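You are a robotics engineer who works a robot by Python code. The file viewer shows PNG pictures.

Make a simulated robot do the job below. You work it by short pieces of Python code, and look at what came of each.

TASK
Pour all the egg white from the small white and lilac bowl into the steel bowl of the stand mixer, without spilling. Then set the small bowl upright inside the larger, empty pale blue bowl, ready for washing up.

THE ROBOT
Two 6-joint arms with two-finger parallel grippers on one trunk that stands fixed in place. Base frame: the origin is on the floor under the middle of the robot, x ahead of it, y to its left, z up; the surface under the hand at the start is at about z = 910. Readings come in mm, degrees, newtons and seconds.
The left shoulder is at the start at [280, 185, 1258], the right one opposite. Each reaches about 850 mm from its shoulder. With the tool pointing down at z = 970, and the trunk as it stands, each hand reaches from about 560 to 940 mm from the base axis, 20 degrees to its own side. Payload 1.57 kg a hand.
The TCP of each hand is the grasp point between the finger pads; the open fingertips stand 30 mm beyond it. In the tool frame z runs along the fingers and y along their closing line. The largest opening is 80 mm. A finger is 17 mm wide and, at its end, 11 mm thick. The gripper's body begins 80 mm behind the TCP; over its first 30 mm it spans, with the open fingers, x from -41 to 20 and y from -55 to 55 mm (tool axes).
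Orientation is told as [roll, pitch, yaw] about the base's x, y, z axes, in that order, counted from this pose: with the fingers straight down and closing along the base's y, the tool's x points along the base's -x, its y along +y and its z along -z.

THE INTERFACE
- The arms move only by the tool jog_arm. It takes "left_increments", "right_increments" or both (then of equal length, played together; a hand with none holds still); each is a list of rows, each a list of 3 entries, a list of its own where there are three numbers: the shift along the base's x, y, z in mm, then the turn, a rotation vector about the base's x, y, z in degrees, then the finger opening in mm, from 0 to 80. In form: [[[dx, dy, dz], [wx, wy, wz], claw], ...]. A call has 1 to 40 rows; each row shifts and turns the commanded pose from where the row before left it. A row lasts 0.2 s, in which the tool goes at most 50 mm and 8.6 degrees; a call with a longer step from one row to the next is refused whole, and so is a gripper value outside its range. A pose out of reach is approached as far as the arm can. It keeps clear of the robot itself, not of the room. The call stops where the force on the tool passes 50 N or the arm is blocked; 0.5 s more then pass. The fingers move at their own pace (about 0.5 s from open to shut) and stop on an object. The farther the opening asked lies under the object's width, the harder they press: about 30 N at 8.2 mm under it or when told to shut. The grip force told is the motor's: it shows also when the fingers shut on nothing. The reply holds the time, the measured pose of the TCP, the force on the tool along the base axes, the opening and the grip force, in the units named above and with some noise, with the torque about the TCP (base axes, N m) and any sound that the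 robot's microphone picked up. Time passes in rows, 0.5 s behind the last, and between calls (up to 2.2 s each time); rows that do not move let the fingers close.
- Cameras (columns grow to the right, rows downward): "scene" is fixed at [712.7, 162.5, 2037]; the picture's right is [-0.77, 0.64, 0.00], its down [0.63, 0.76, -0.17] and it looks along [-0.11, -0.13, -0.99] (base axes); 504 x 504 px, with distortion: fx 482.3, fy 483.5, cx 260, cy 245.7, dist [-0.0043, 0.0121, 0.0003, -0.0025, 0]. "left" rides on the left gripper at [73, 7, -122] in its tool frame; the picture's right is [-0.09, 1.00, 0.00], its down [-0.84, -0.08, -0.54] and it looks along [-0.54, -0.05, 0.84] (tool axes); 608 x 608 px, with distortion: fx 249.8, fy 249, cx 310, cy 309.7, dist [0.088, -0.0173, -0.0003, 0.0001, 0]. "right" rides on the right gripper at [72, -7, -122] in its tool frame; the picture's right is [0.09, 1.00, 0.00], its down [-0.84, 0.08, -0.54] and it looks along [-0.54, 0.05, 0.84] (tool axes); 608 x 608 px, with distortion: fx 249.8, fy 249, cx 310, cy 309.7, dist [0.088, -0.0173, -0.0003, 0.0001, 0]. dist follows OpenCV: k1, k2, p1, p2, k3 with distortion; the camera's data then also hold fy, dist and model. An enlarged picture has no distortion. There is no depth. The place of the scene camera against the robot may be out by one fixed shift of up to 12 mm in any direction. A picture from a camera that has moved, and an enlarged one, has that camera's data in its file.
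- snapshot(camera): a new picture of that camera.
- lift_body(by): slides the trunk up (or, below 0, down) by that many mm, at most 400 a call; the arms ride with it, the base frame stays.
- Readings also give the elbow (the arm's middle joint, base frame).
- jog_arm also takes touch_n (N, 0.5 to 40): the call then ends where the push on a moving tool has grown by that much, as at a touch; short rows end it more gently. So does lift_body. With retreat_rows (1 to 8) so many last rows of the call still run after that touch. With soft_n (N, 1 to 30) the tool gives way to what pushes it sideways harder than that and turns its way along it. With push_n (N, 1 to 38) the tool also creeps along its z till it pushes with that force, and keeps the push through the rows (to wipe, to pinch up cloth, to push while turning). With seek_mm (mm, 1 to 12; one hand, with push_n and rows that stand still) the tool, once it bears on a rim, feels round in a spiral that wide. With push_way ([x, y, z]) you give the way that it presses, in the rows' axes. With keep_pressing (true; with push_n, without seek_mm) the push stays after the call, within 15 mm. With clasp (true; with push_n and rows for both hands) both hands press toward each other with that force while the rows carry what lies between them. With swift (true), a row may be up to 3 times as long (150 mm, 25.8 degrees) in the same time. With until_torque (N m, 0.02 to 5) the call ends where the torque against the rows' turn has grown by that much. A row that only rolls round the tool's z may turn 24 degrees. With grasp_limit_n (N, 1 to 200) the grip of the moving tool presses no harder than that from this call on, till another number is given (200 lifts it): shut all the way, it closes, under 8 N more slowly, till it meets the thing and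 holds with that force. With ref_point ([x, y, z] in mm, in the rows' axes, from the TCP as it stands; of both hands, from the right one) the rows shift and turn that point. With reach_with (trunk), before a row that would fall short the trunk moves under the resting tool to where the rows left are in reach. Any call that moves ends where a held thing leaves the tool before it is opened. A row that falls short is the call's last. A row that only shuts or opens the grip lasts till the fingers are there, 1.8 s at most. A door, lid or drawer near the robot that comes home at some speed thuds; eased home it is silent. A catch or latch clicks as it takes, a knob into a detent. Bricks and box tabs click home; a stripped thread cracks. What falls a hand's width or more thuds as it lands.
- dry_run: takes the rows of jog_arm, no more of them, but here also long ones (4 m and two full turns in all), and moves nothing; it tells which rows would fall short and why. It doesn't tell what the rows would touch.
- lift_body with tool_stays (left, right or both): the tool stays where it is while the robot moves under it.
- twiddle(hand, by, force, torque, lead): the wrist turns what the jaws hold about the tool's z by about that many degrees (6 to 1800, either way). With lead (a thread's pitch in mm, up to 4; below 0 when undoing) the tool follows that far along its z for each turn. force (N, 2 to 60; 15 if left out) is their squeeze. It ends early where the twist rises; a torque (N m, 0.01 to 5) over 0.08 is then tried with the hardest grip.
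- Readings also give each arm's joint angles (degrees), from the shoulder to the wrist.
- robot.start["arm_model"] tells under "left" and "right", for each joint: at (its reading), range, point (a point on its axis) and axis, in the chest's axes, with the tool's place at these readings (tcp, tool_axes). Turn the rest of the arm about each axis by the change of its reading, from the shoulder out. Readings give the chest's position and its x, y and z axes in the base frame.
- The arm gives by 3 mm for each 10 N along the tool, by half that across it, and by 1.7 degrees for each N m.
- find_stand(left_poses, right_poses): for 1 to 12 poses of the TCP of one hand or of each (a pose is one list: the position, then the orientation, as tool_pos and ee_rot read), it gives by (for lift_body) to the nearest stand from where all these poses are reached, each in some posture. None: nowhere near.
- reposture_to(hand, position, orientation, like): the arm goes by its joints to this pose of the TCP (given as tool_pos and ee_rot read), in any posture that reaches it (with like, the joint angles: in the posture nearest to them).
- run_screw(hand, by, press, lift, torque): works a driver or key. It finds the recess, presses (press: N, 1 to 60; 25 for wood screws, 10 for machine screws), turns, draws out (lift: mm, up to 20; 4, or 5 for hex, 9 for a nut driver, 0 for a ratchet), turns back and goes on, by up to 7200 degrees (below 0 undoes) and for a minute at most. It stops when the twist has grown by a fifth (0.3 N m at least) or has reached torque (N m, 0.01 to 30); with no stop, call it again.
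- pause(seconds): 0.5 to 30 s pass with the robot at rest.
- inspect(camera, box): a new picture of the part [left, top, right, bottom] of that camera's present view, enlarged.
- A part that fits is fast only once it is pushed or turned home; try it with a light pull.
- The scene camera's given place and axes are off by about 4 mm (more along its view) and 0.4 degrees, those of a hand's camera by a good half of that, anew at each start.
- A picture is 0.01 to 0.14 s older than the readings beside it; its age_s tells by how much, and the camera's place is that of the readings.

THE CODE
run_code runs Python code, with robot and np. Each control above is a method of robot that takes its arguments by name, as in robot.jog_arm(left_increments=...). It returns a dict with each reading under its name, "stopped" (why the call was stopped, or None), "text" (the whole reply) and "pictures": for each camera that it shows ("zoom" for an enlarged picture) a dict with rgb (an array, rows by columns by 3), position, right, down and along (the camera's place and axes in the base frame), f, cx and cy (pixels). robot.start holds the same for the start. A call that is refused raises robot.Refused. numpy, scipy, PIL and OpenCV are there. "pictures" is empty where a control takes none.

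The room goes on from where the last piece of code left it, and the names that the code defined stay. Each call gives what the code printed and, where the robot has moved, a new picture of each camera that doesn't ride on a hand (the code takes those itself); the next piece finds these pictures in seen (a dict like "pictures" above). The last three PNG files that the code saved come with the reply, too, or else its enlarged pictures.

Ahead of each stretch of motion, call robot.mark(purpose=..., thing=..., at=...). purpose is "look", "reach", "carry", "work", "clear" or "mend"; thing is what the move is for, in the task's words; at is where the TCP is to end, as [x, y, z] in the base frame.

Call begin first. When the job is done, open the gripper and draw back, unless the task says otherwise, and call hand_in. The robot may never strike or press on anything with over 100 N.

Request:
begin()

```text
The code runs in /workdir/runs/start0.
t: 0.0
left_tool_pos: [519.7, 318.0, 1363.6]
left_ee_rot: [0.0, 0.0, 0.0]
left_contact_force: [-0.2, 0.1, 0.4]
left_ft_torque: [0.01, 0.01, 0.02]
left_width: 80.2
left_finger_force: 0.0
left_joint angles: [29.0, -9.6, 0.0, 106.5, 0.0, 83.0, -29.0]
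left_elbow: [262.1, 175.7, 1586.1]
right_tool_pos: [559.3, -205.4, 1367.6]
right_ee_rot: [-0.1, 0.0, 0.0]
right_contact_force: [-0.1, -0.1, -0.1]
right_ft_torque: [0.02, -0.01, 0.01]
right_width: 80.0
right_finger_force: 0.0
right_joint angles: [4.1, -8.5, 0.0, 104.6, 0.0, 83.9, -4.1]
right_elbow: [265.8, -182.3, 1587.4]
trunk travel left (down, up): [-853.0, 137.0]
chest position: [280.4, 1.4, 1258.3]
chest axes: [[1.0, 0.0, -0.0001], [0.0, 1.0, 0.0], [0.0001, 0.0, 1.0]]
at 0 s; pictures: scene
```

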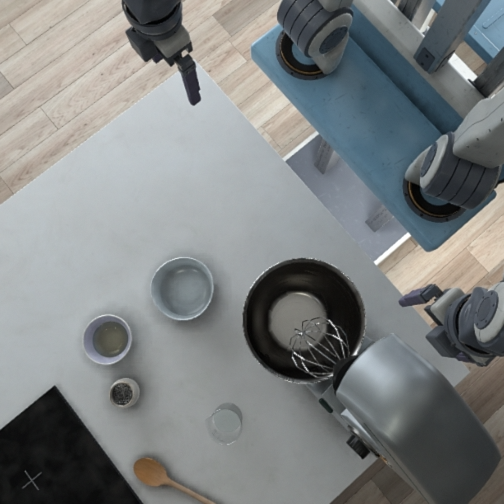

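```python
from PIL import Image
import json
print(robot.start.keys())
print(robot.start['arm_model'])
p=robot.start['pictures']['scene']
print({k:v for k,v in p.items() if k!='rgb'})
L=robot.snapshot(camera='left'); R=robot.snapshot(camera='right')
print(L['text'])
L0=L['pictures']['left']; R0=R['pictures']['right']
for q in (L0,R0): print({k:v for k,v in q.items() if k!='rgb'})
Image.fromarray(L0['rgb']).save('L0.png');Image.fromarray(R0['rgb']).save('R0.png')
z=robot.inspect(camera='scene',box=[60,230,240,410])
Z0=z['pictures']['zoom']
print({k:v for k,v in Z0.items() if k!='rgb'},Z0['rgb'].shape)
Image.fromarray(Z0['rgb']).save('Z0.png')
```

```text
dict_keys(['stopped', 'text', 't', 'left_tool_pos', 'left_ee_rot', 'left_contact_force', 'left_ft_torque', 'left_width', 'left_finger_force', 'left_joint angles', 'left_elbow', 'right_tool_pos', 'right_ee_rot', 'right_contact_force', 'right_ft_torque', 'right_width', 'right_finger_force', 'right_joint angles', 'right_elbow', 'trunk travel left (down, up)', 'chest position', 'chest axes', 'pictures', 'arm_model'])
{'left': {'at': [29.01, -9.57, 0.0, 106.53, -0.01, 83.02, -29.01], 'range': [[-112.0, 112.0], [-18.0, 155.0], [0.0, 0.0], [2.0, 147.0], [-164.0, 164.0], [-115.0, 115.0], [-172.0, 172.0]], 'point': [[-0.1, 185.0, -99.9], [-0.1, 185.0, 0.1], [-14.4, 177.0, 97.3], [-17.3, 175.5, 330.0], [67.5, 222.5, 354.0], [239.5, 317.9, 330.0], [239.5, 317.9, 260.0]], 'axis': [[-0.0001, 0.0, 1.0], [-0.485, 0.8745, 0.0], [0.0, 0.0, 0.0], [-0.485, 0.8745, 0.0], [-0.8681, -0.4814, 0.1212], [-0.485, 0.8745, 0.0001], [-0.0002, -0.0002, 1.0]], 'slides': [False, False, False, False, False, False, False], 'tcp': [239.5, 317.9, 105.0], 'tool_axes': [[-1.0, 0.0, -0.0002], [0.0, 1.0, 0.0002], [0.0002, 0.0002, -1.0]]}, 'right': {'at': [4.11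, -8.49, 0.0, 104.62, 0.0, 83.86, -4.1], 'range': [[-112.0, 112.0], [-18.0, 155.0], [0.0, 0.0], [2.0, 147.0], [-164.0, 164.0], [-115.0, 115.0], [-172.0, 172.0]], 'point': [[-0.1, -185.0, -99.9], [-0.1, -185.0, 0.1], [-14.6, -184.0, 97.6], [-13.5, -184.1, 330.4], [82.8, -191.0, 355.7], [279.3, -205.1, 334.5], [279.3, -205.1, 264.5]], 'axis': [[0.0001, 0.0, -1.0], [0.0716, 0.9974, 0.0], [0.0, 0.0, 0.0], [0.0716, 0.9974, 0.0], [0.9917, -0.0712, -0.1068], [0.0716, 0.9974, 0.0], [0.0002, -0.0001, -1.0]], 'slides': [False, False, False, False, False, False, False], 'tcp': [279.3, -205.1, 109.5], 'tool_axes': [[-1.0, 0.0001, -0.0002], [0.0001, 1.0, -0.0001], [0.0002, -0.0001, -1.0]]}}
{'position': array([ 712.7,  162.5, 2037. ]), 'right': array([-0.7664,  0.6423,  0.    ]), 'down': array([ 0.6328,  0.7551, -0.1712]), 'along': array([-0.11  , -0.1312, -0.9852]), 'f': 482.3, 'cx': 260.0, 'cy': 245.7, 'fy': 483.5, 'dist': array([-0.0043,  0.0121,  0.0003, -0.0025,  0.    ]), 'model': 'radial', 'age_s': 0.042}
taken
{'position': array([ 447.7,  324.7, 1484.9]), 'right': array([9.230e-02, 9.957e-01, 7.000e-04]), 'down': array([ 0.8368, -0.078 ,  0.5419]), 'along': array([ 0.5397, -0.0495, -0.8404]), 'f': 249.8, 'cx': 310.0, 'cy': 309.7, 'fy': 249.0, 'dist': array([ 0.088 , -0.0173, -0.0003,  0.0001,  0.    ]), 'model': 'radial', 'age_s': 0.026}
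{'position': array([ 487.3, -214. , 1489.1]), 'right': array([-0.0921,  0.9958,  0.0013]), 'down': array([0.8363, 0.0767, 0.543 ]), 'along': array([ 0.5406,  0.0511, -0.8397]), 'f': 249.8, 'cx': 310.0, 'cy': 309.7, 'fy': 249.0, 'dist': array([ 0.088 , -0.0173, -0.0003,  0.0001,  0.    ]), 'model': 'radial', 'age_s': 0.024}
{'position': array([ 712.7,  162.5, 2037. ]), 'right': array([-0.7664,  0.6423,  0.    ]), 'down': array([ 0.6328,  0.7551, -0.1712]), 'along': array([-0.11  , -0.1312, -0.9852]), 'f': 1353.1, 'cx': 559.6, 'cy': 44.0, 'age_s': 0.042} (504, 504, 3)
at 0 s; pictures: L0.png, R0.png, Z0.png
```

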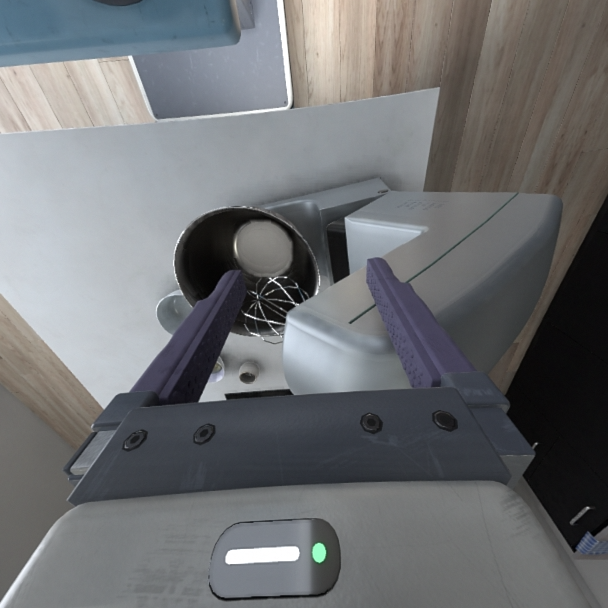

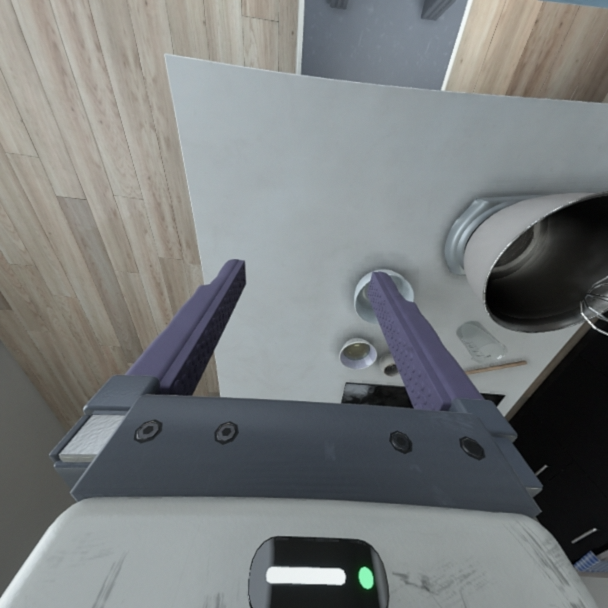

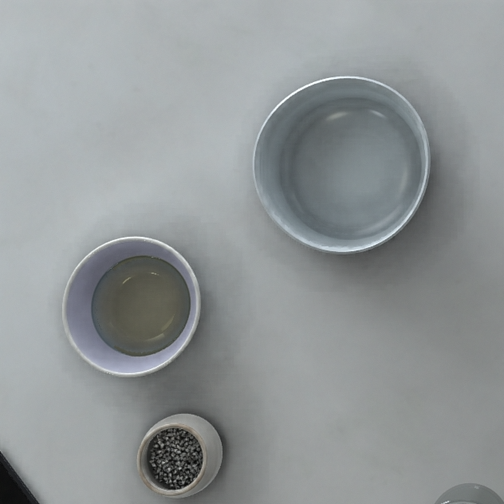

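```python
def zoom(cam,box,name=None):
    z=robot.inspect(camera=cam,box=box)['pictures']['zoom']
    if name: Image.fromarray(z['rgb']).save(name)
    return z
Zs=zoom('scene',[66,298,150,382],'Zs.png')
Zr=zoom('right',[320,260,440,380],'Zr.png')
Zm=zoom('scene',[230,245,400,415],'Zm.png')
for z in (Zs,Zr,Zm): print({k:v for k,v in z.items() if k!='rgb'},z['rgb'].shape)
```

```text
{'position': array([ 712.7,  162.5, 2037. ]), 'right': array([-0.7664,  0.6423,  0.    ]), 'down': array([ 0.6328,  0.7551, -0.1712]), 'along': array([-0.11  , -0.1312, -0.9852]), 'f': 2904.5, 'cx': 1165.0, 'cy': -313.8, 'age_s': 0.042} (504, 504, 3)
{'position': array([ 487.3, -214. , 1489.1]), 'right': array([-0.0921,  0.9958,  0.0013]), 'down': array([0.8363, 0.0767, 0.543 ]), 'along': array([ 0.5406,  0.0511, -0.8397]), 'f': 1268.8, 'cx': -44.6, 'cy': 252.1, 'age_s': 0.024} (608, 608, 3)
{'position': array([ 712.7,  162.5, 2037. ]), 'right': array([-0.7664,  0.6423,  0.    ]), 'down': array([ 0.6328,  0.7551, -0.1712]), 'along': array([-0.11  , -0.1312, -0.9852]), 'f': 1426.4, 'cx': 88.5, 'cy': 2.9, 'age_s': 0.042} (504, 504, 3)
at 0 s; pictures: Zs.png, Zr.png, Zm.png
```

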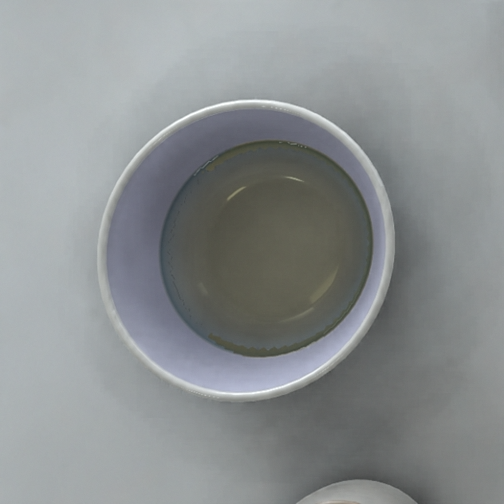

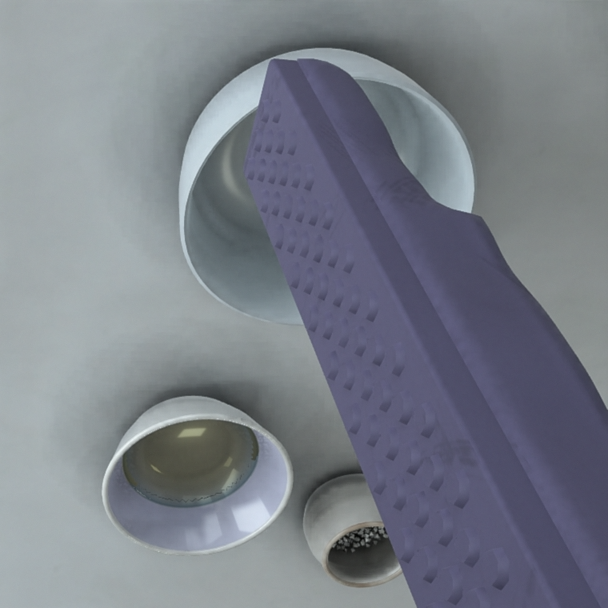

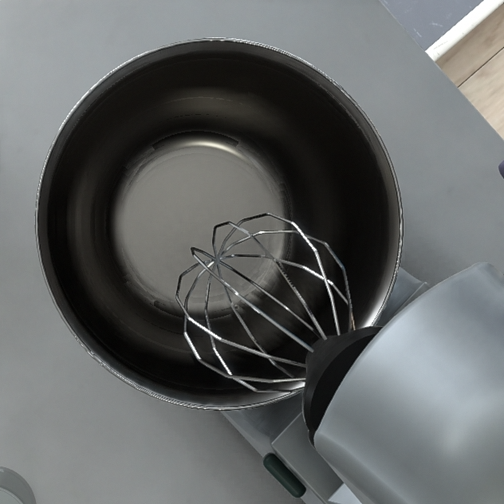

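```python
import cv2
from scipy.optimize import least_squares
from scipy.spatial.transform import Rotation as Rot
def ray(c,uv):
    uv=np.atleast_2d(np.array(uv,float))
    K=np.array([[c['f'],0,c['cx']],[0,c.get('fy',c['f']),c['cy']],[0,0,1]])
    d=np.array(c.get('dist',np.zeros(5)),float)
    n=cv2.undistortPointsIter(uv.reshape(-1,1,2),K,d,None,None,(3,100,1e-9)).reshape(-1,2)
    r=n[:,:1]*c['right']+n[:,1:]*c['down']+c['along']
    return r/np.linalg.norm(r,axis=1,keepdims=True)
def proj(c,P):
    P=np.atleast_2d(np.array(P,float))-c['position']
    Q=np.stack([P@c['right'],P@c['down'],P@c['along']],1)
    K=np.array([[c['f'],0,c['cx']],[0,c.get('fy',c['f']),c['cy']],[0,0,1]])
    d=np.array(c.get('dist',np.zeros(5)),float)
    return cv2.projectPoints(Q,np.zeros(3),np.zeros(3),K,d)[0].reshape(-1,2)
def onz(c,uv,z):
    r=ray(c,uv); return c['position']+r*((z-c['position'][2])/r[:,2:3])
def tri(*obs):
    A=np.zeros((3,3));b=np.zeros(3)
    for c,uv in obs:
        r=ray(c,uv)[0];M=np.eye(3)-np.outer(r,r);A+=M;b+=M@c['position']
    P=np.linalg.solve(A,b)
    return P,[round(float(np.linalg.norm(np.cross(P-c['position'],ray(c,uv)[0]))),1) for c,uv in obs]
def fitcirc(obs,x0):
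    def f(x):
        return np.concatenate([np.linalg.norm(onz(c,uv,x[2])[:,:2]-x[:2],axis=1)-x[3] for c,uv in obs])
    s=least_squares(f,x0); return s.x.round(1),np.round(s.fun,1)
Zb=zoom('scene',[140,246,224,330],'Zb.png')
Zmr=zoom('right',[430,175,608,353],'Zmr.png')
Zml=zoom('left',[150,180,340,370],'Zml.png')
```

```text
at 0 s; pictures: Zb.png, Zmr.png, Zml.png
```

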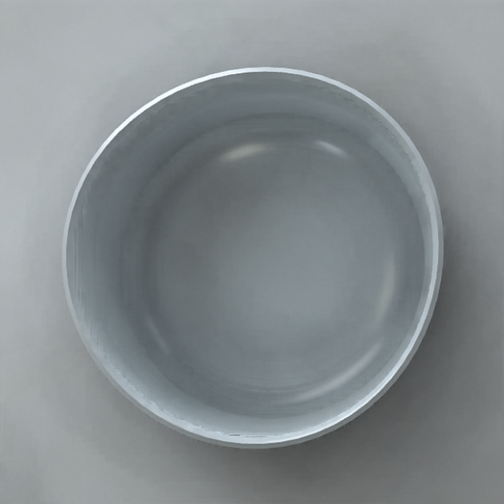

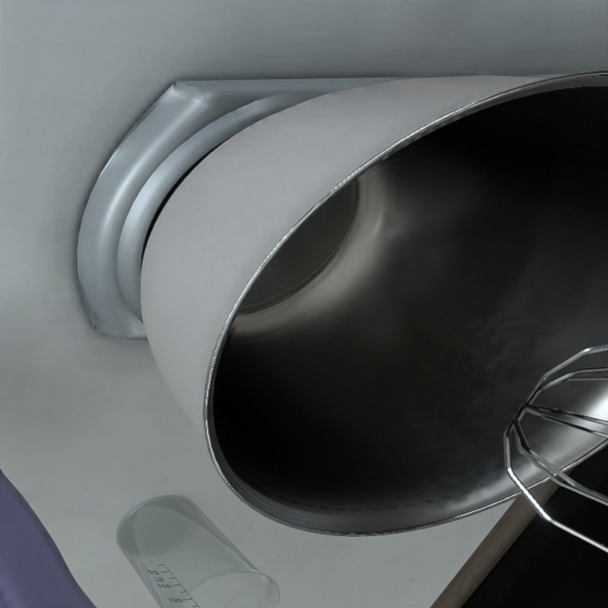

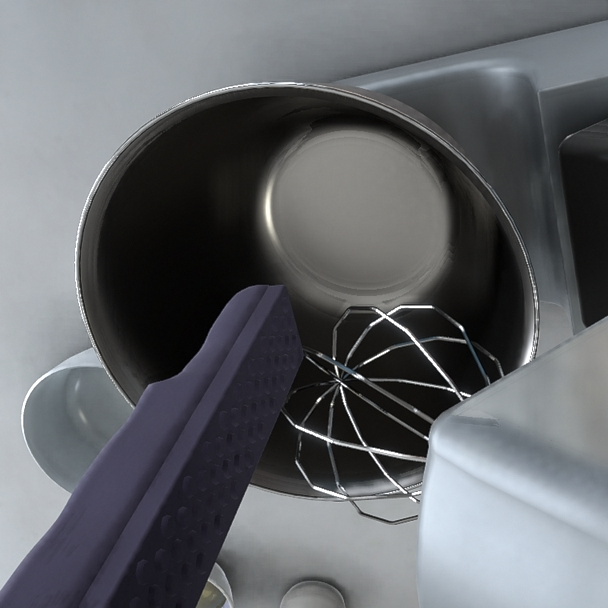

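```python
small_obs=[(Zs,[(97,255),(250,99),(395,245),(240,402),(141,150),(352,139),(353,349),(139,360)]),
 (Zr,[(102,495),(294,478),(190,555),(140,543),(250,535),(270,432),(130,440),(200,413)])]
print('small',fitcirc(small_obs,[860,-170,960,55]))
blue_obs=[(Zb,[(62,260),(262,67),(443,250),(250,448),(118,124),(388,115),(118,392),(390,388)]),
 (Zr,[(183,230),(205,285),(280,323),(474,195),(440,110),(370,80),(230,130),(195,180)]),
 (Zml,[(22,420),(45,470),(35,383),(70,367)])]
print('blue',fitcirc(blue_obs,[660,-100,980,72]))
mix_obs=[(Zm,[(36,220),(215,38),(404,230),(220,410),(92,352),(88,95),(350,94)]),
 (Zmr,[(204,410),(350,536),(250,280),(400,141),(550,77),(250,504),(480,511)]),
 (Zml,[(76,260),(280,83),(539,320),(140,128),(450,142),(350,499),(110,378)])]
print('mix',fitcirc(mix_obs,[600,170,1100,120]))
print(fitcirc(mix_obs[1:],[600,170,1100,120]))
print('whisk tip',tri((Zm,(217,260)),(Zmr,(526,408)),(Zml,(339,378))))
print('table corner',tri((p,(197,60)),(R0,(165,54))))
print('table corner2',tri((p,(470,374)),(L0,(439,87))))
print('pepper',fitcirc([(Z0,[(138,460),(175,425),(208,462),(175,497)]),(Zr,[(327,555),(365,586),(360,522),(338,577)])],[880,-60,960,28]))
print('liquid',fitcirc([(Zs,[(160,250),(270,140),(373,245),(262,357),(190,177),(190,325),(342,322),(345,170)]),(Zr,[(123,468),(185,507),(259,455),(140,494),(235,492)])],[860,-170,940,40]))
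```

```text
small (array([981. , -33.6, 953.4,  54.4]), array([ 5.1,  1.6, -4.8, -0.7,  4.4, -2.5, -4.5,  2.5, -4.9,  5.3, -1.1,
       -5. , -0.5,  4.9, -2.3,  2.3]))
blue (array([782.5, -11.3, 971. ,  69.1]), array([ 7.5,  2. , -5.7,  0.1,  7.1, -1.4,  3.9, -3.9, -3.9, -3.5, -3.2,
        2.7,  1.9,  0.9, -3.8, -5. , -0.1, -4.9,  4.3,  4.9]))
mix (array([ 630.7,  205.9, 1104.6,  118.6]), array([ 6. ,  0.7, -5.5,  0.2,  2.6,  3.4, -3.5, -3.6,  0.3, -2.5, -1.2,
        1. , -3.3,  1.9,  0.5,  2.8, -0.2,  2.6,  3.4, -4.8, -1. ]))
(array([ 627.4,  207.3, 1106.8,  118.4]), array([ 0.5,  2. ,  0.5, -0.6, -0.6,  0.2,  1.1, -0.2,  0.1, -1.2,  0.5,
        0.9, -3. , -0.3]))
whisk tip (array([ 650.02419638,  221.10875704, 1133.25958323]), [5.6, 3.8, 4.3])
table corner (array([ 403.0028565 , -449.90360513,  918.55374473]), [2.3, 2.3])
table corner2 (array([389.77542115, 572.32493643, 836.16843922]), [1.6, 1.6])
pepper (array([1027.6,   79.9,  950.6,   25.5]), array([ 6.2,  2.1, -3. ,  0.9, -5.6,  1.3,  3. , -4.9]))
liquid (array([980.7, -33.8, 932.5,  38.9]), array([ 4.8,  1.9, -3.2,  0.3,  4.4,  2.4, -2.3, -1. , -4. , -4.1,  5.3,
       -5.6,  1.1]))
at 0 s; pictures: none, as the robot has not moved
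```

```python
def adj(c,d):
    q=dict(c); Rm=Rot.from_rotvec(np.radians(d[3:6])).as_matrix()
    q['position']=c['position']+d[:3]
    for k in('right','down','along'): q[k]=Rm@c[k]
    return q
def camid(c):
    return 0 if c['position'][2]>2000 else (1 if c['position'][1]>300 else 2)
def joint(x):
    D=x[:18].reshape(3,6); r=[]
    for i,obs in enumerate((small_obs,blue_obs[:2],mix_obs)):
        cx=x[18+4*i:22+4*i]
        for c,uv in obs:
            r+=list((np.linalg.norm(onz(adj(c,D[camid(c)]),uv,cx[2])[:,:2]-cx[:2],axis=1)-cx[3])/0.8)
    r+=list((onz(adj(p,D[0]),(197,60),910)-onz(adj(R0,D[2]),(165,54),910))[0,:2]/3)
    r+=list(D[0]/[7,7,8,.3,.3,.3])+list(D[1]/[2,2,2,.2,.2,.2])+list(D[2]/[2,2,2,.2,.2,.2])
    return np.array(r)
s=least_squares(joint,np.r_[np.zeros(18),981,-33,953,54,782,-11,971,69,630,206,1105,118])
print(s.x[:18].reshape(3,6).round(2));print(s.x[18:].reshape(3,4).round(1));print(s.fun.round(1))
print(np.sqrt(np.diag(np.linalg.inv(s.jac.T@s.jac)))[18:].round(1))
Zg=zoom('scene',[110,0,230,120],'Zg.png')
Zh=zoom('scene',[290,270,504,484],'Zh.png')
Zr2=zoom('right',[330,322,390,382],'Zr2.png')
```

```text
[[-3.26  1.74 -5.26  0.19  0.22  0.17]
 [ 0.67 -0.19  0.7   0.03 -0.1   0.01]
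 [-0.41  0.05 -0.18 -0.03  0.09 -0.05]]
[[ 975.6  -30.2  953.7   54. ]
 [ 778.9   -9.2  973.5   68.7]
 [ 628.   206.7 1106.2  118.1]]
[-0.   0.1  0.3  0.3 -0.4 -0.   0.1 -0.4  0.5  0.7  1.7 -0.1 -2.2 -0.1
 -0.6 -0.   1.6  0.6  0.   1.2  2.   1.7  0.4  1.3  0.  -0.3 -2.7 -1.5
 -1.1 -0.1 -1.4 -1.8  0.8 -0.2 -0.6  0.1 -1.3 -1.1 -0.4  0.   1.2  0.7
  0.2  0.9 -0.8  0.6 -0.2 -0.7 -0.1 -0.2  0.9 -0.6  0.7 -0.1  1.2 -0.5
  0.2 -0.7  0.6  0.7  0.6  0.3 -0.1  0.4  0.1 -0.5  0.  -0.2  0.  -0.1
 -0.2  0.4 -0.2]
[3.7 2.2 4.  0.4 2.7 1.9 3.7 0.5 2.  1.9 2.9 0.7]
at 0 s; pictures: Zg.png, Zh.png, Zr2.png
```

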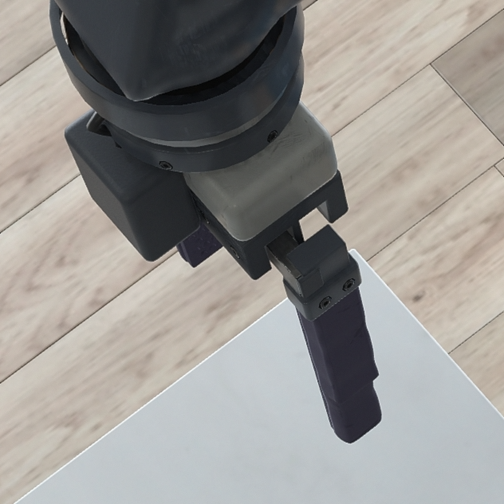

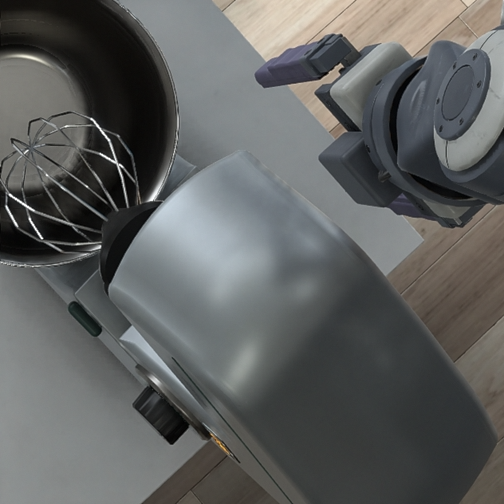

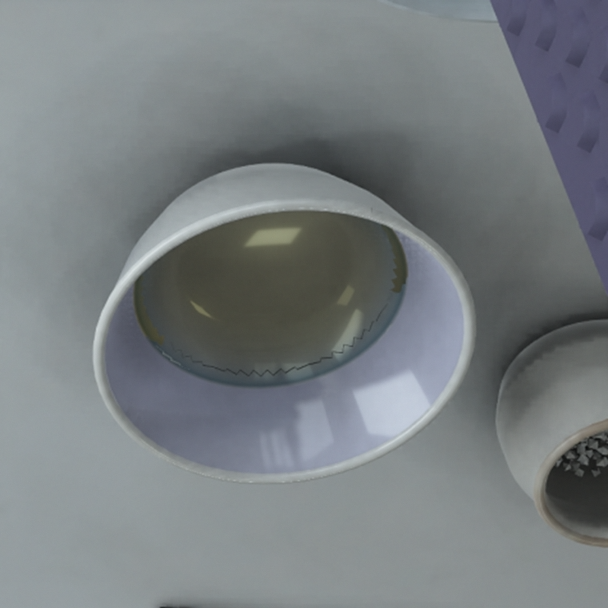

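```python
D=s.x[:18].reshape(3,6)
def A(c): return adj(c,D[camid(c)])
AM=robot.start['arm_model']['right']
JI=[0,1,3,4,5,6]
q_at=np.array(AM['at']);RNG=np.array(AM['range']);PT=np.array(AM['point']);AX=np.array(AM['axis'])
chest0=np.array(robot.start['chest position'])
def rodr(a,t):
    a=a/np.linalg.norm(a);K=np.array([[0,-a[2],a[1]],[a[2],0,-a[0]],[-a[1],a[0],0]])
    return np.eye(3)+np.sin(t)*K+(1-np.cos(t))*K@K
TA=np.array(AM['tool_axes']).T
def fk(q,dz=0,full=False):
    Rm=np.eye(3);t=np.zeros(3);pts=[]
    for k,j in enumerate(JI):
        pts.append(Rm@PT[j]+t+chest0+[0,0,dz])
        Rj=rodr(AX[j],np.radians(q[k]-q_at[j]))
        t=t+Rm@(PT[j]-Rj@PT[j]);Rm=Rm@Rj
    P=Rm@np.array(AM['tcp'])+t+chest0+[0,0,dz]
    return (P,Rm@TA,pts) if full else (P,Rm@TA)
def ik(P,Rm,q0,dz=0):
    def f(q):
        a,b=fk(q,dz);return np.r_[a-P,200*Rot.from_matrix(b@Rm.T).as_rotvec()]
    r=least_squares(f,q0,method='lm');return r.x,np.linalg.norm(r.fun)
q0=q_at[JI]
print(fk(q0,full=True))
# profile of the small bowl from the silhouette: largest radius at each height that stays inside all silhouette rays
sil=[(121,275),(135,245),(155,218),(180,195),(210,177),(240,166),(272,163),(305,167),(340,178),(370,194),(395,212),(420,232)]
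c=A(Zr2)
rim2=[(93,350),(105,305),(160,245),(270,201),(370,210),(440,248),(476,320),(455,385),(390,450),(280,483),(180,466),(115,418)]
for zr in (954,958,962):
    pts=onz(c,rim2,zr)[:,:2]
    r=least_squares(lambda x:np.linalg.norm(pts-x[:2],axis=1)-x[2],[975,-30,54]);print(zr,r.x.round(1),r.fun.round(1))
    print([(dz,round(float(np.min(np.linalg.norm(onz(c,sil,zr-dz)[:,:2]-r.x[:2],axis=1))),1)) for dz in range(5,56,5)])
Zl2=zoom('left',[230,170,570,510],'Zl2.png')
Zr3=zoom('right',[548,260,608,350],'Zr3.png')
```

```text
(array([ 559.7, -203.7, 1367.8]), array([[-1.e+00,  1.e-04,  2.e-04],
       [ 1.e-04,  1.e+00, -1.e-04],
       [-2.e-04, -1.e-04, -1.e+00]]), [array([ 280.3, -183.6, 1158.4]), array([ 280.3, -183.6, 1258.4]), array([ 266.9, -182.7, 1588.7]), array([ 363.2, -189.6, 1614. ]), array([ 559.7, -203.7, 1592.8]), array([ 559.7, -203.7, 1522.8])])
954 [976.5 -30.4  54.1] [-0.   0.1 -0.3  0.5 -0.2  0.1  0.3 -0.9  0.2  0.7 -0.2 -0.3]
[(5, 51.9), (10, 49.7), (15, 47.5), (20, 45.6), (25, 43.4), (30, 40.9), (35, 37.9), (40, 34.2), (45, 30.2), (50, 26.2), (55, 21.9)]
958 [972.9 -31.8  53.7] [-0.   0.1 -0.3  0.5 -0.2  0.1  0.3 -0.9  0.2  0.7 -0.2 -0.3]
[(5, 51.5), (10, 49.3), (15, 47.1), (20, 45.2), (25, 42.9), (30, 40.5), (35, 37.4), (40, 33.7), (45, 29.7), (50, 25.6), (55, 21.4)]
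962 [969.2 -33.1  53.2] [-0.   0.1 -0.3  0.5 -0.2  0.1  0.3 -0.9  0.2  0.7 -0.2 -0.3]
[(5, 51.1), (10, 48.9), (15, 46.7), (20, 44.8), (25, 42.5), (30, 40.0), (35, 36.9), (40, 33.2), (45, 29.2), (50, 25.1), (55, 20.9)]
at 0 s; pictures: Zl2.png, Zr3.png
```

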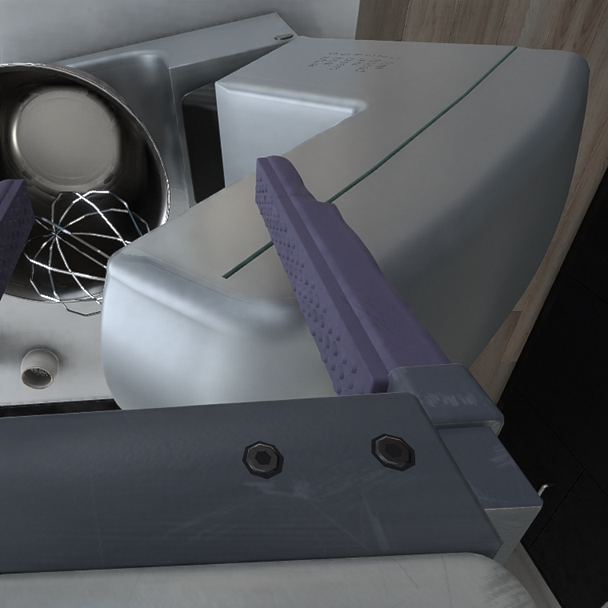

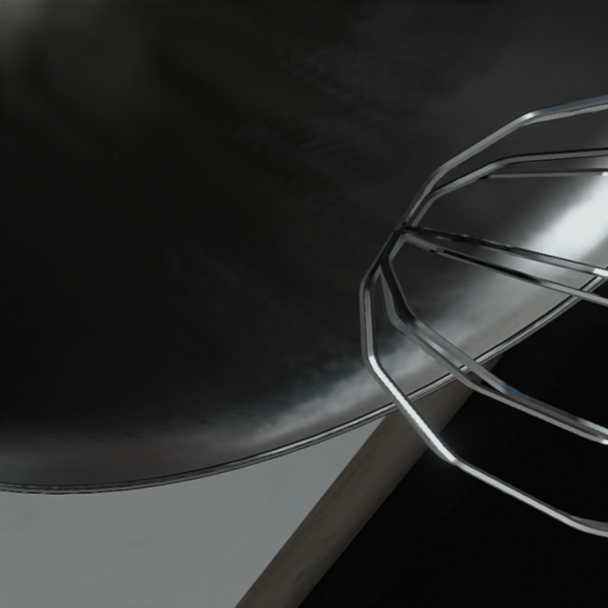

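```python
print('whisk tip',tri((A(Zm),(217,260)),(A(Zr3),(403,232)),(A(Zml),(339,378))))
print('head corner',tri((A(Zl2),(112,254)),(A(Zh),(247,151))))
print('head far corner',onz(A(Zh),[(107,287),(165,205)],1300))
print('whisk -y side',onz(A(Zm),[(193,248),(180,270),(177,295),(215,226),(268,213)],1160))
WALL=24.;DEP=18.
def Rz(a): return rodr(np.array([0,0,1.]),np.radians(a))
def toolB(side,wall=None,dep=None):
    w=np.radians(WALL if wall is None else wall);dep=DEP if dep is None else dep
    tz=np.array([np.sin(w),0,-np.cos(w)]);tx=np.array([0,side,0.]);ty=np.cross(tz,tx)
    return np.array([-52.3,0,0])+tz*(dep-30),np.stack([tx,ty,tz],1)
def bowl_pour(lip,al,be,th):
    l=np.array([np.cos(np.radians(be)),np.sin(np.radians(be)),0])
    RB=Rz(al)@rodr(np.cross([0,0,1],l),np.radians(th))
    return np.array(lip)-RB@(54*l),RB
def tool_of(C,RB,side):
    t,Rt=toolB(side);return C+RB@t,RB@Rt
def box(x,y,z,n=5):
    return np.array([[a,b,c] for a in np.linspace(*x,n) for b in np.linspace(*y,n) for c in np.linspace(*z,n)])
HAND=np.vstack([box((-9,9),(-14,14),(-80,30)),box((-41,25),(-55,55),(-150,-80),7),box((20,95),(-35,30),(-160,-100)),box((-48,48),(-48,48),(-270,-150))])
prof=[(0,54),(10,49.7),(20,45.6),(30,41),(40,34),(46,28)]
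BOWL=np.array([[r*np.cos(a),r*np.sin(a),-d] for d,r in prof for a in np.linspace(0,2*np.pi,36,endpoint=False)])
MC=np.array([628,206.7]);MR=118.;MZ=1106.
def d_mix(P):
    r=np.linalg.norm(P[:,:2]-MC,axis=1);return np.hypot(r-MR,np.maximum(P[:,2]-MZ,0)).min()
WC=np.array([646,222,1133])+52*np.array([0,.6,.8])
def d_wh(P): return (np.linalg.norm(P-WC,axis=1)-53).min()
def d_box(P,lo,hi): return np.linalg.norm(np.maximum(np.maximum(np.array(lo)-P,P-np.array(hi)),0),axis=1).min()
def d_head(P): return d_box(P,[580,255,1220],[720,560,1420])
SC=np.array([975.6,-30.2,954.])
for side in(-1,1):
    Pg,Rg=tool_of(SC,Rz(12),side)
    qg,e=ik(Pg,Rg,[-12,70,50,0,35,90*(1 if side<0 else -1)]);qg[5]=(qg[5]+180)%360-180
    print('side',side,Pg.round(),qg.round(),round(e,1))
    for al,be in[(60,90),(75,90),(90,90),(90,110),(110,90),(120,70),(140,50),(200,0),(45,-90),(20,-90),(90,-90),(45,135),(-30,-90),(-60,-60)]:
        q=qg.copy();lip=[640,150,1130]
        for u in np.linspace(0,1,12):
            C1,_=bowl_pour(lip,al,be,0);C=SC+(C1-SC)*u
            q,e=ik(*tool_of(C,Rz(12+(al-12)*u),side),q)
        out=[];cl=[];es=[]
        for th in range(0,111,10):
            C,RB=bowl_pour(lip,al,be,th);P,Rt=tool_of(C,RB,side);q,e=ik(P,Rt,q)
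            H=HAND@Rt.T+P;Bp=BOWL@RB.T+C
            cl.append([d_mix(H),d_wh(H),d_head(H),d_wh(Bp)]);out.append(q.copy());es.append(e)
        out=np.array(out)
        print(al,be,'err',round(max(es)),out[0].round(),out[6].round(),out[-1].round(),'clr',np.min(cl,0).round())
```

```text
whisk tip (array([ 647.6586812 ,  222.37461678, 1134.59119061]), [0.8, 0.8, 1.4])
head corner (array([ 558.04808761,  297.7764681 , 1314.66863225]), [0.6, 0.6])
head far corner [[ 678.98136139  306.67914456 1300.        ]
 [ 617.78530028  292.63578724 1300.        ]]
whisk -y side [[ 656.65572718  206.20265976 1160.        ]
 [ 671.12558117  211.10835411 1160.        ]
 [ 682.055223    221.16835663 1160.        ]
 [ 637.9290066   204.75206744 1160.        ]
 [ 608.20351222  219.39010537 1160.        ]]
side -1 [920. -42. 965.] [-13.  70.  61.  -1.  25. -89.] 0.0
60 90 err 0 [ -28.   23.  117.   34.   23. -151.] [ -63.   26.  131. -101.   56.  -12.] [ -74.   59.  122. -101.  108.   -7.] clr [  2.  78. 101.  -5.]
75 90 err 0 [ -25.   28.  108.   35.   33. -168.] [ -54.   22.  139.   51.  -50. -183.] [ -67.   59.  134.   61. -115. -177.] clr [  2.  81. 125.  -5.]
90 90 err 0 [ -24.   34.   98.   33.   43. -179.] [ -43.   21.  142.  199.   46. -353.] [ -53.   60.  141.  214.  126. -356.] clr [  6.  82. 140.  -3.]
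90 110 err 0 [ -26.   34.   97.   32.   43. -177.] [ -31.   30.  142.  166.   63. -328.] [ -32.   69.  131.  162.  136. -357.] clr [  2.  72. 126. -11.]
110 90 err 0 [ -25.   42.   82.   29.   58. -191.] [ -28.   23.  137.  155.   44. -338.] [ -30.   60.  140.  162.  128. -375.] clr [  3.  74. 115. -11.]
120 70 err 0 [ -24.   46.   74.   26.   65. -198.] [ -35.   17.  133.  173.   25. -361.] [ -46.   50.  149.  195.  119. -381.] clr [  8.  77. 118.  -6.]
140 50 err 0 [ -25.   57.   52.   22.   82. -210.] [ -37.   15.  124.   11.   -7. -214.] [ -54.   39.  151.   26. -103. -219.] clr [10. 71. 79. -6.]
200 0 err 45 [ -36.   75.   13.    7.  106. -252.] [ -47.  105.  -77.  -18.  118. -256.] [ -67.  144. -118.  -49.   76. -250.] clr [  2.  37.   0. -11.]
45 -90 err 0 [-51.  19. 124. -11.  13. -74.] [ -17.   32.  117.   75.   67. -159.] [ -10.   62.  103.   85.  110. -156.] clr [ 28.  58.  75. -25.]
20 -90 err 0 [-59.  25. 114. -35.  27. -22.] [ -26.   24.  135.  111.   53. -171.] [ -14.   58.  127.  108.  110. -177.] clr [ 48.  31.  31. -39.]
90 -90 err 4 [ -31.   21.  121.   41.   32. -183.] [ -20.   55.   69.   42.  105. -154.] [-17.  98.  13.  94. 139. -93.] clr [  2.  82. 140.  -3.]
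45 135 err 0 [ -37.   24.  115.   12.   17. -109.] [ -57.   40.  140. -140.   79.   52.] [ -53.   77.  118. -140.  138.   47.] clr [  0.  67. 104.  -3.]
-30 -90 err 0 [-60.  44.  77. -27.  62.  14.] [ -61.   24.  134. -143.   44.  153.] [ -61.   59.  138. -150.  124.  198.] clr [ 20. -22.   0. -37.]
-60 -60 err 0 [-58.  62.  42. -21.  88.  31.] [ -57.   19.  123. -118.   21.  150.] [ -56.   44.  149. -162.  110.  219.] clr [ 50. -46.   0. -37.]
side 1 [920. -42. 965.] [-13.  70.  61.  -1.  25.  91.] 0.0
60 90 err 0 [-28.  23. 117.  34.  23.  29.] [ -63.   26.  131. -101.   56.  168.] [ -74.   59.  122. -101.  108.  173.] clr [  8.  78. 100.  -5.]
75 90 err 0 [-25.  28. 108.  35.  33.  12.] [-54.  22. 139.  51. -50.  -3.] [ -67.   59.  134.   61. -115.    3.] clr [  8.  81. 125.  -5.]
90 90 err 0 [-24.  34.  98.  33.  43.   1.] [ -43.   21.  142.  199.   46. -173.] [ -53.   60.  141.  214.  126. -176.] clr [  6.  82. 140.  -3.]
90 110 err 0 [-26.  34.  97.  32.  43.   3.] [ -31.   30.  142.  166.   63. -148.] [ -32.   69.  131.  162.  136. -177.] clr [  2.  72. 126. -11.]
110 90 err 0 [-25.  42.  82.  29.  58. -11.] [ -28.   23.  137.  155.   44. -158.] [ -30.   60.  140.  162.  128. -195.] clr [  3.  74. 112. -11.]
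120 70 err 0 [-24.  46.  74.  26.  65. -18.] [ -35.   17.  133.  173.   25. -181.] [ -46.   50.  149.  195.  119. -201.] clr [  8.  77. 113.  -6.]
140 50 err 0 [-25.  57.  52.  22.  82. -30.] [-37.  15. 124.  11.  -7. -34.] [ -54.   39.  151.   26. -103.  -39.] clr [10. 71. 94. -6.]
200 0 err 45 [-36.  75.  13.   7. 106. -72.] [-48.  21. 103. -37.  27. -34.] [ -67.   28.  144. -133.   81.   84.] clr [  2.  37.  23. -11.]
45 -90 err 0 [-51.  19. 124. -10.  13. 106.] [-17.  32. 117.  75.  67.  21.] [-10.  62. 103.  85. 110.  24.] clr [ 28.  58.  81. -25.]
20 -90 err 0 [-59.  25. 114. -35.  27. 158.] [-26.  24. 135. 111.  53.   9.] [-14.  58. 127. 108. 110.   3.] clr [ 48.  31.  44. -39.]
90 -90 err 4 [-31.  21. 121.  41.  32.  -3.] [-20.  55.  69.  42. 105.  26.] [-17.  98.  13.  94. 139.  87.] clr [  2.  82. 140.  -3.]
45 135 err 0 [-37.  24. 115.  12.  17.  71.] [ -57.   40.  140. -140.   79.  232.] [ -53.   77.  118. -140.  138.  227.] clr [ 0. 68. 88. -3.]
-30 -90 err 0 [-60.  44.  77. -27.  62. 194.] [ -61.   24.  134. -143.   44.  333.] [ -61.   59.  138. -150.  124.  378.] clr [ 20. -22.   0. -37.]
-60 -60 err 0 [-58.  62.  43. -21.  88. 211.] [ -57.   19.  123. -118.   21.  330.] [ -56.   44.  149. -162.  110.  399.] clr [ 46. -46.   0. -37.]
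at 0 s; pictures: none, as the robot has not moved
```

```python
from matplotlib.path import Path as MPath
```

```text
Traceback (most recent call last):
  File "code8", line 2, in <module>
    from matplotlib.path import Path as MPath
ModuleNotFoundError: No module named 'matplotlib'
at 0 s; pictures: none, as the robot has not moved
```

```python
from scipy.spatial import Delaunay,cKDTree
polys=[(A(Zm),[(191,247),(214,224),(268,211),(326,242),(346,268),(357,330),(380,370),(330,420),(300,392),(255,392),(198,362),(182,333),(175,293),(179,272)]),
(A(Zml),[(300,345),(347,305),(432,304),(462,325),(502,362),(600,480),(560,600),(392,524),(358,514),(310,488),(294,460),(279,410)]),
(A(Zr3),[(358,290),(432,170),(527,113),(608,94),(1300,94),(1300,900),(575,530),(450,465),(364,362)])]
g=np.stack(np.meshgrid(np.arange(560,730,3.),np.arange(180,340,3.),np.arange(1100,1290,3.),indexing='ij'),-1).reshape(-1,3)
m=np.ones(len(g),bool)
for c,pl in polys: m&=Delaunay(np.array(pl,float)).find_simplex(proj(c,g))>=0
W=g[m];WT=cKDTree(W)
for z in range(1112,1270,12):
    w=W[abs(W[:,2]-z)<2]
    if len(w): print(z,w[:,:2].min(0),w[:,:2].max(0),'min along 45',round((w[:,:2]@[.707,.707]).min()))
def d_wh(P): return WT.query(P)[0].min()
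def d_head(P): return d_box(P,[553,282,1220],[700,560,1420])
side=1
Pg,Rg=tool_of(SC,Rz(12),side);qg,e=ik(Pg,Rg,[-13,70,61,0,25,91])
for dz in (0,-100,100):
  for al,be in[(45,-90),(55,-90),(45,-75),(60,-75),(30,-60),(45,-60),(60,-105),(75,-120)]:
    q=qg.copy();lip=[622,140,1135]
    for u in np.linspace(0,1,12):
        C1,_=bowl_pour(lip,al,be,0);C=SC+(C1-SC)*u
        q,e=ik(*tool_of(C,Rz(12+(al-12)*u),side),q,dz)
    out=[];cl=[];es=[]
    for th in range(0,111,10):
        C,RB=bowl_pour(lip,al,be,th);P,Rt=tool_of(C,RB,side);q,e=ik(P,Rt,q,dz)
        H=HAND@Rt.T+P;Bp=BOWL@RB.T+C
        cl.append([d_mix(H),d_wh(H),d_head(H),d_wh(Bp)]);out.append(q.copy());es.append(e)
    out=np.array(out)
    print(dz,al,be,'err',round(max(es)),out[0].round(),out[3].round(),out[6].round(),out[-1].round(),'clr',np.min(cl,0).round())
```

```text
1112 [623. 249.] [695. 312.] min along 45 627
1124 [617. 234.] [695. 315.] min along 45 614
1136 [611. 219.] [695. 318.] min along 45 600
1148 [605. 207.] [695. 321.] min along 45 589
1160 [599. 204.] [695. 324.] min along 45 587
1172 [596. 204.] [695. 327.] min along 45 587
1184 [599. 207.] [695. 327.] min along 45 587
1196 [599. 213.] [695. 324.] min along 45 587
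1208 [602. 219.] [692. 324.] min along 45 589
1220 [602. 222.] [686. 321.] min along 45 591
1232 [605. 228.] [683. 318.] min along 45 593
1244 [605. 231.] [677. 309.] min along 45 595
1256 [611. 237.] [656. 282.] min along 45 600
0 45 -90 err 0 [-52.  16. 128. -13.  13. 110.] [-32.  17. 127.  66.  36.  28.] [-17.  29. 121.  75.  67.  19.] [ -9.  60. 108.  83. 110.  21.] clr [ 10.  80. 115.   1.]
0 55 -90 err 0 [-48.  14. 130.  14.  12.  69.] [-28.  19. 123.  59.  44.  24.] [-16.  34. 113.  65.  74.  21.] [-10.  64.  96.  78. 114.  29.] clr [  7.  90. 130.   5.]
0 45 -75 err 0 [-52.  14. 131. -15.  12. 111.] [-32.  17. 122.  50.  42.  45.] [-18.  31. 109.  58.  73.  41.] [-10.  62.  89.  73. 114.  51.] clr [  9.  91. 127.   8.]
0 60 -75 err 0 [-44.  12. 133.  30.  13.  46.] [-28.  21. 116.  43.  53.  35.] [-19.  38.  96.  48.  85.  40.] [-13.  70.  67.  69. 125.  62.] clr [ 13.  99. 152.  14.]
0 30 -60 err 0 [-59.  15. 128. -38.  19. 153.] [-38.  15. 120.  40.  38.  73.] [-21.  27. 108.  54.  70.  62.] [-10.  59.  85.  70. 112.  69.] clr [  9.  86. 102.   8.]
0 45 -60 err 0 [-52.  12. 134. -14.  11. 110.] [-33.  17. 117.  37.  48.  58.] [-21.  34.  96.  44.  82.  59.] [-14.  69.  62.  67. 125.  80.] clr [ 14.  95. 133.  14.]
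0 60 -105 err 0 [-45.  16. 127.  24.  14.  53.] [-27.  21. 125.  69.  44.   7.] [-14.  36. 119.  76.  73.   1.] [-11.  66. 105.  85. 115.   4.] clr [ 11.  81. 126.   1.]
0 75 -120 err 0 [-39.  18. 124.  38.  22.  21.] [-23.  27. 120.  67.  51.  -9.] [-13.  43. 113.  74.  79. -14.] [-14.  72. 100.  87. 121. -10.] clr [ 13.  77. 136.   1.]
-100 45 -90 err 0 [-52.   5. 119.  -5.  33. 101.] [-32.   6. 118.  47.  47.  53.] [-17.  17. 116.  69.  73.  37.] [ -9.  44. 113.  87. 111.  32.] clr [ 10.  80. 115.   1.]
-100 55 -90 err 0 [-48.   3. 121.   6.  32.  79.] [-28.   9. 114.  46.  56.  44.] [-16.  22. 108.  62.  81.  36.] [-10.  49. 102.  82. 116.  39.] clr [  7.  90. 130.   5.]
-100 45 -75 err 0 [-52.   2. 122.  -6.  32. 101.] [-32.   7. 112.  38.  56.  63.] [-18.  21. 102.  55.  82.  55.] [-10.  48.  93.  77. 116.  61.] clr [  9.  91. 127.   8.]
-100 60 -75 err 0 [-44.   1. 124.  12.  33.  66.] [-28.  12. 106.  36.  67.  49.] [-19.  29.  89.  48.  95.  51.] [-13.  58.  71.  74. 127.  72.] clr [ 13.  99. 152.  14.]
-100 30 -60 err 0 [-59.   4. 119. -19.  37. 132.] [-38.   6. 110.  29.  54.  88.] [-21.  19.  99.  50.  81.  76.] [-10.  47.  87.  74. 116.  79.] clr [  9.  86. 102.   8.]
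-100 45 -60 err 0 [-52.   0. 124.  -5.  32. 100.] [-33.   9. 106.  30.  64.  71.] [-21.  26.  87.  44.  94.  70.] [-14.  58.  64.  73. 128.  90.] clr [ 14.  95. 133.  14.]
-100 60 -105 err 0 [-45.   5. 118.  11.  34.  68.] [-27.  10. 117.  54.  53.  29.] [-14.  22. 116.  71.  78.  17.] [-11.  50. 113.  90. 116.  14.] clr [ 11.  81. 126.   1.]
-100 75 -120 err 0 [-39.   8. 115.  22.  39.  40.] [-23.  15. 114.  56.  60.  10.] [-13.  29. 112.  72.  84.   0.] [-14.  56. 109.  91. 121.  -2.] clr [ 13.  77. 136.   1.]
100 45 -90 err 0 [-52.  32. 131.  25.  -7.  72.] [-32.  33. 130. -86. -33. 175.] [-17.  45. 120. -98. -64. 183.] [  -9.   77.   96.  -98. -109.  196.] clr [ 10.  80. 115.   1.]
100 55 -90 err 0 [-48.  31. 133. 159.   8. -76.] [-28.  34. 125.  78.  37.  -1.] [-16.  48. 111.  69.  69.   8.] [-10.  80.  84.  76. 113.  25.] clr [  7.  90. 130.   5.]
100 45 -75 err 0 [-52.  31. 134.  20.  -9.  77.] [-32.  31. 126.  71.  32.  19.] [-18.  44. 110.  63.  66.  28.] [-10.  77.  79.  71. 112.  45.] clr [  9.  91. 127.   8.]
100 60 -75 err 0 [-44.  30. 136. 145.  11. -70.] [-28.  34. 119.  55.  41.  18.] [-19.  49.  97.  49.  77.  30.] [-13.  86.  54.  67. 124.  59.] clr [ 13.  99. 152.  14.]
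100 30 -60 err 0 [ -59.   32.  131. -110.   12.  227.] [ -38.   28.  125. -117.  -26.  226.] [ -21.   40.  111. -121.  -62.  228.] [ -10.   73.   77. -113. -110.  242.] clr [  9.  86. 102.   8.]
100 45 -60 err 0 [-52.  30. 137. 195.  11. -98.] [-33.  30. 122.  51.  35.  40.] [-21.  45.  99.  47.  73.  48.] [-14.  84.  51.  64. 123.  75.] clr [ 14.  95. 133.  14.]
100 60 -105 err 0 [-45.  32. 130. 134.   8. -57.] [-27.  37. 126.  88.  40. -19.] [-14.  52. 115.  80.  70. -13.] [-11.  83.  91.  84. 115.   1.] clr [ 11.  81. 126.   1.]
100 75 -120 err 0 [-39.  33. 127.  90.  14. -33.] [-23.  42. 120.  80.  47. -29.] [-13.  58. 108.  76.  77. -25.] [-14.  89.  83.  87. 121. -11.] clr [ 13.  77. 136.   1.]
at 0 s; pictures: none, as the robot has not moved
```

```python
R_DOWN=np.diag([-1.,1,-1])
def meas(r): return np.array(r['right_tool_pos']),Rot.from_euler('xyz',r['right_ee_rot'],degrees=True).as_matrix()@R_DOWN
cmd=list(meas(robot.start))
def rows_of(poses,w):
    P,Rm=cmd;rows=[]
    ws=np.broadcast_to(w,(len(poses),))
    for (a,b),ww in zip(poses,ws):
        rows.append([[float(v) for v in a-P],[float(v) for v in np.degrees(Rot.from_matrix(b@Rm.T).as_rotvec())],float(ww)]);P,Rm=a,b
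    return rows
def go(poses,w,**k):
    global last
    r=robot.jog_arm(right_increments=rows_of(poses,w),**k);last=r
    if r['stopped']: cmd[:]=meas(r)
    else: cmd[:]=poses[-1]
    a,b=meas(r)
    print('stopped',r['stopped'],'t',r['t'],'pos',a,'err',(a-poses[-1][0]).round(1),np.degrees(Rot.from_matrix(b@poses[-1][1].T).as_rotvec()).round(1))
    print('F',r['right_contact_force'],'T',r['right_ft_torque'],'w',r['right_width'],'grip',r['right_finger_force'],'q',r['right_joint angles'],'chest',r['chest position'])
    for l in r['text'].splitlines():
        if not l.startswith(('left_','right_','t:','chest','trunk')): print(l)
    return r
def ease(n):
    u=np.arange(1,n+1)/n;return 3*u**2-2*u**3
def slerp(Ra,Rb,u): return Rot.from_rotvec(u*Rot.from_matrix(Rb@Ra.T).as_rotvec()).as_matrix()@Ra
def bez(pts,u):
    pts=[np.array(a,float) for a in pts]
    while len(pts)>1: pts=[a+(b-a)*u for a,b in zip(pts,pts[1:])]
    return pts[0]
def bez_arc(pts,ss):
    us=np.linspace(0,1,300);X=np.array([bez(pts,u) for u in us]);Ls=np.r_[0,np.cumsum(np.linalg.norm(np.diff(X,axis=0),axis=1))]
    return [bez(pts,np.interp(v*Ls[-1],Ls,us)) for v in ss]
AL=45.
Pg,Rg=tool_of(SC,Rz(AL),1);Ppre=Pg-Rg[:,2]*75
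print(Pg,Ppre,ik(Pg,Rg,qg))
ss=ease(17)
poses=[(a,slerp(cmd[1],Rg,u)) for a,u in zip(bez_arc([cmd[0],Ppre-Rg[:,2]*130,Ppre],ss),ss)]
ws=80-46*ss
dr=robot.dry_run(right_increments=rows_of(poses+[(Pg,Rg)],np.r_[ws,34]));print(dr['text'])
```

```text
[935.16704048 -70.63295952 964.96254549] [ 913.5965726   -92.2034274  1033.47845481] (array([-4.66914024, 76.81462322, 46.03427094, 23.72153445, 40.88678471,
       33.83078876]), np.float64(1.2901658143268114e-13))
every row is in reach
at 0 s; pictures: scene
```

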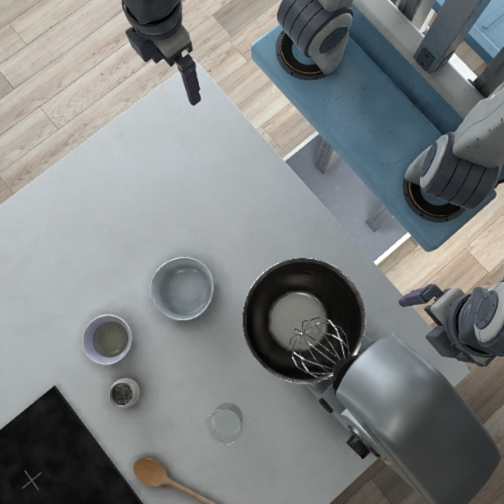

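```python
robot.mark(purpose='reach',thing='small white and lilac bowl',at=[float(v) for v in Pg])
r=go(poses,ws)
H1=robot.snapshot(camera='right')['pictures']['right'];Image.fromarray(H1['rgb']).save('H1.png')
uv=proj(H1,BOWL+SC);lo=uv.min(0);hi=uv.max(0);cc=(lo+hi)/2;h=(hi-lo).max()/2+25
Z1=zoom('right',[int(cc[0]-h),int(cc[1]-h),int(cc[0]+h),int(cc[1]+h)],'Z1.png')
```

```text
stopped None t 4.0 pos [ 914.   -92.  1032.6] err [ 0.4  0.2 -0.9] [-0.1 -0.2 -0.2]
F [0.3, 0.1, 0.2] T [-0.01, 0.01, 0.02] w 33.2 grip 0.1 q [-2.9, 63.0, 0.0, 61.7, 25.2, 39.5, 30.7] chest [280.4, 1.4, 1258.3]
right joints allow a turn about the tool's z of: [140.0, -200.0]
at 4 s; pictures: scene, H1.png, Z1.png
```

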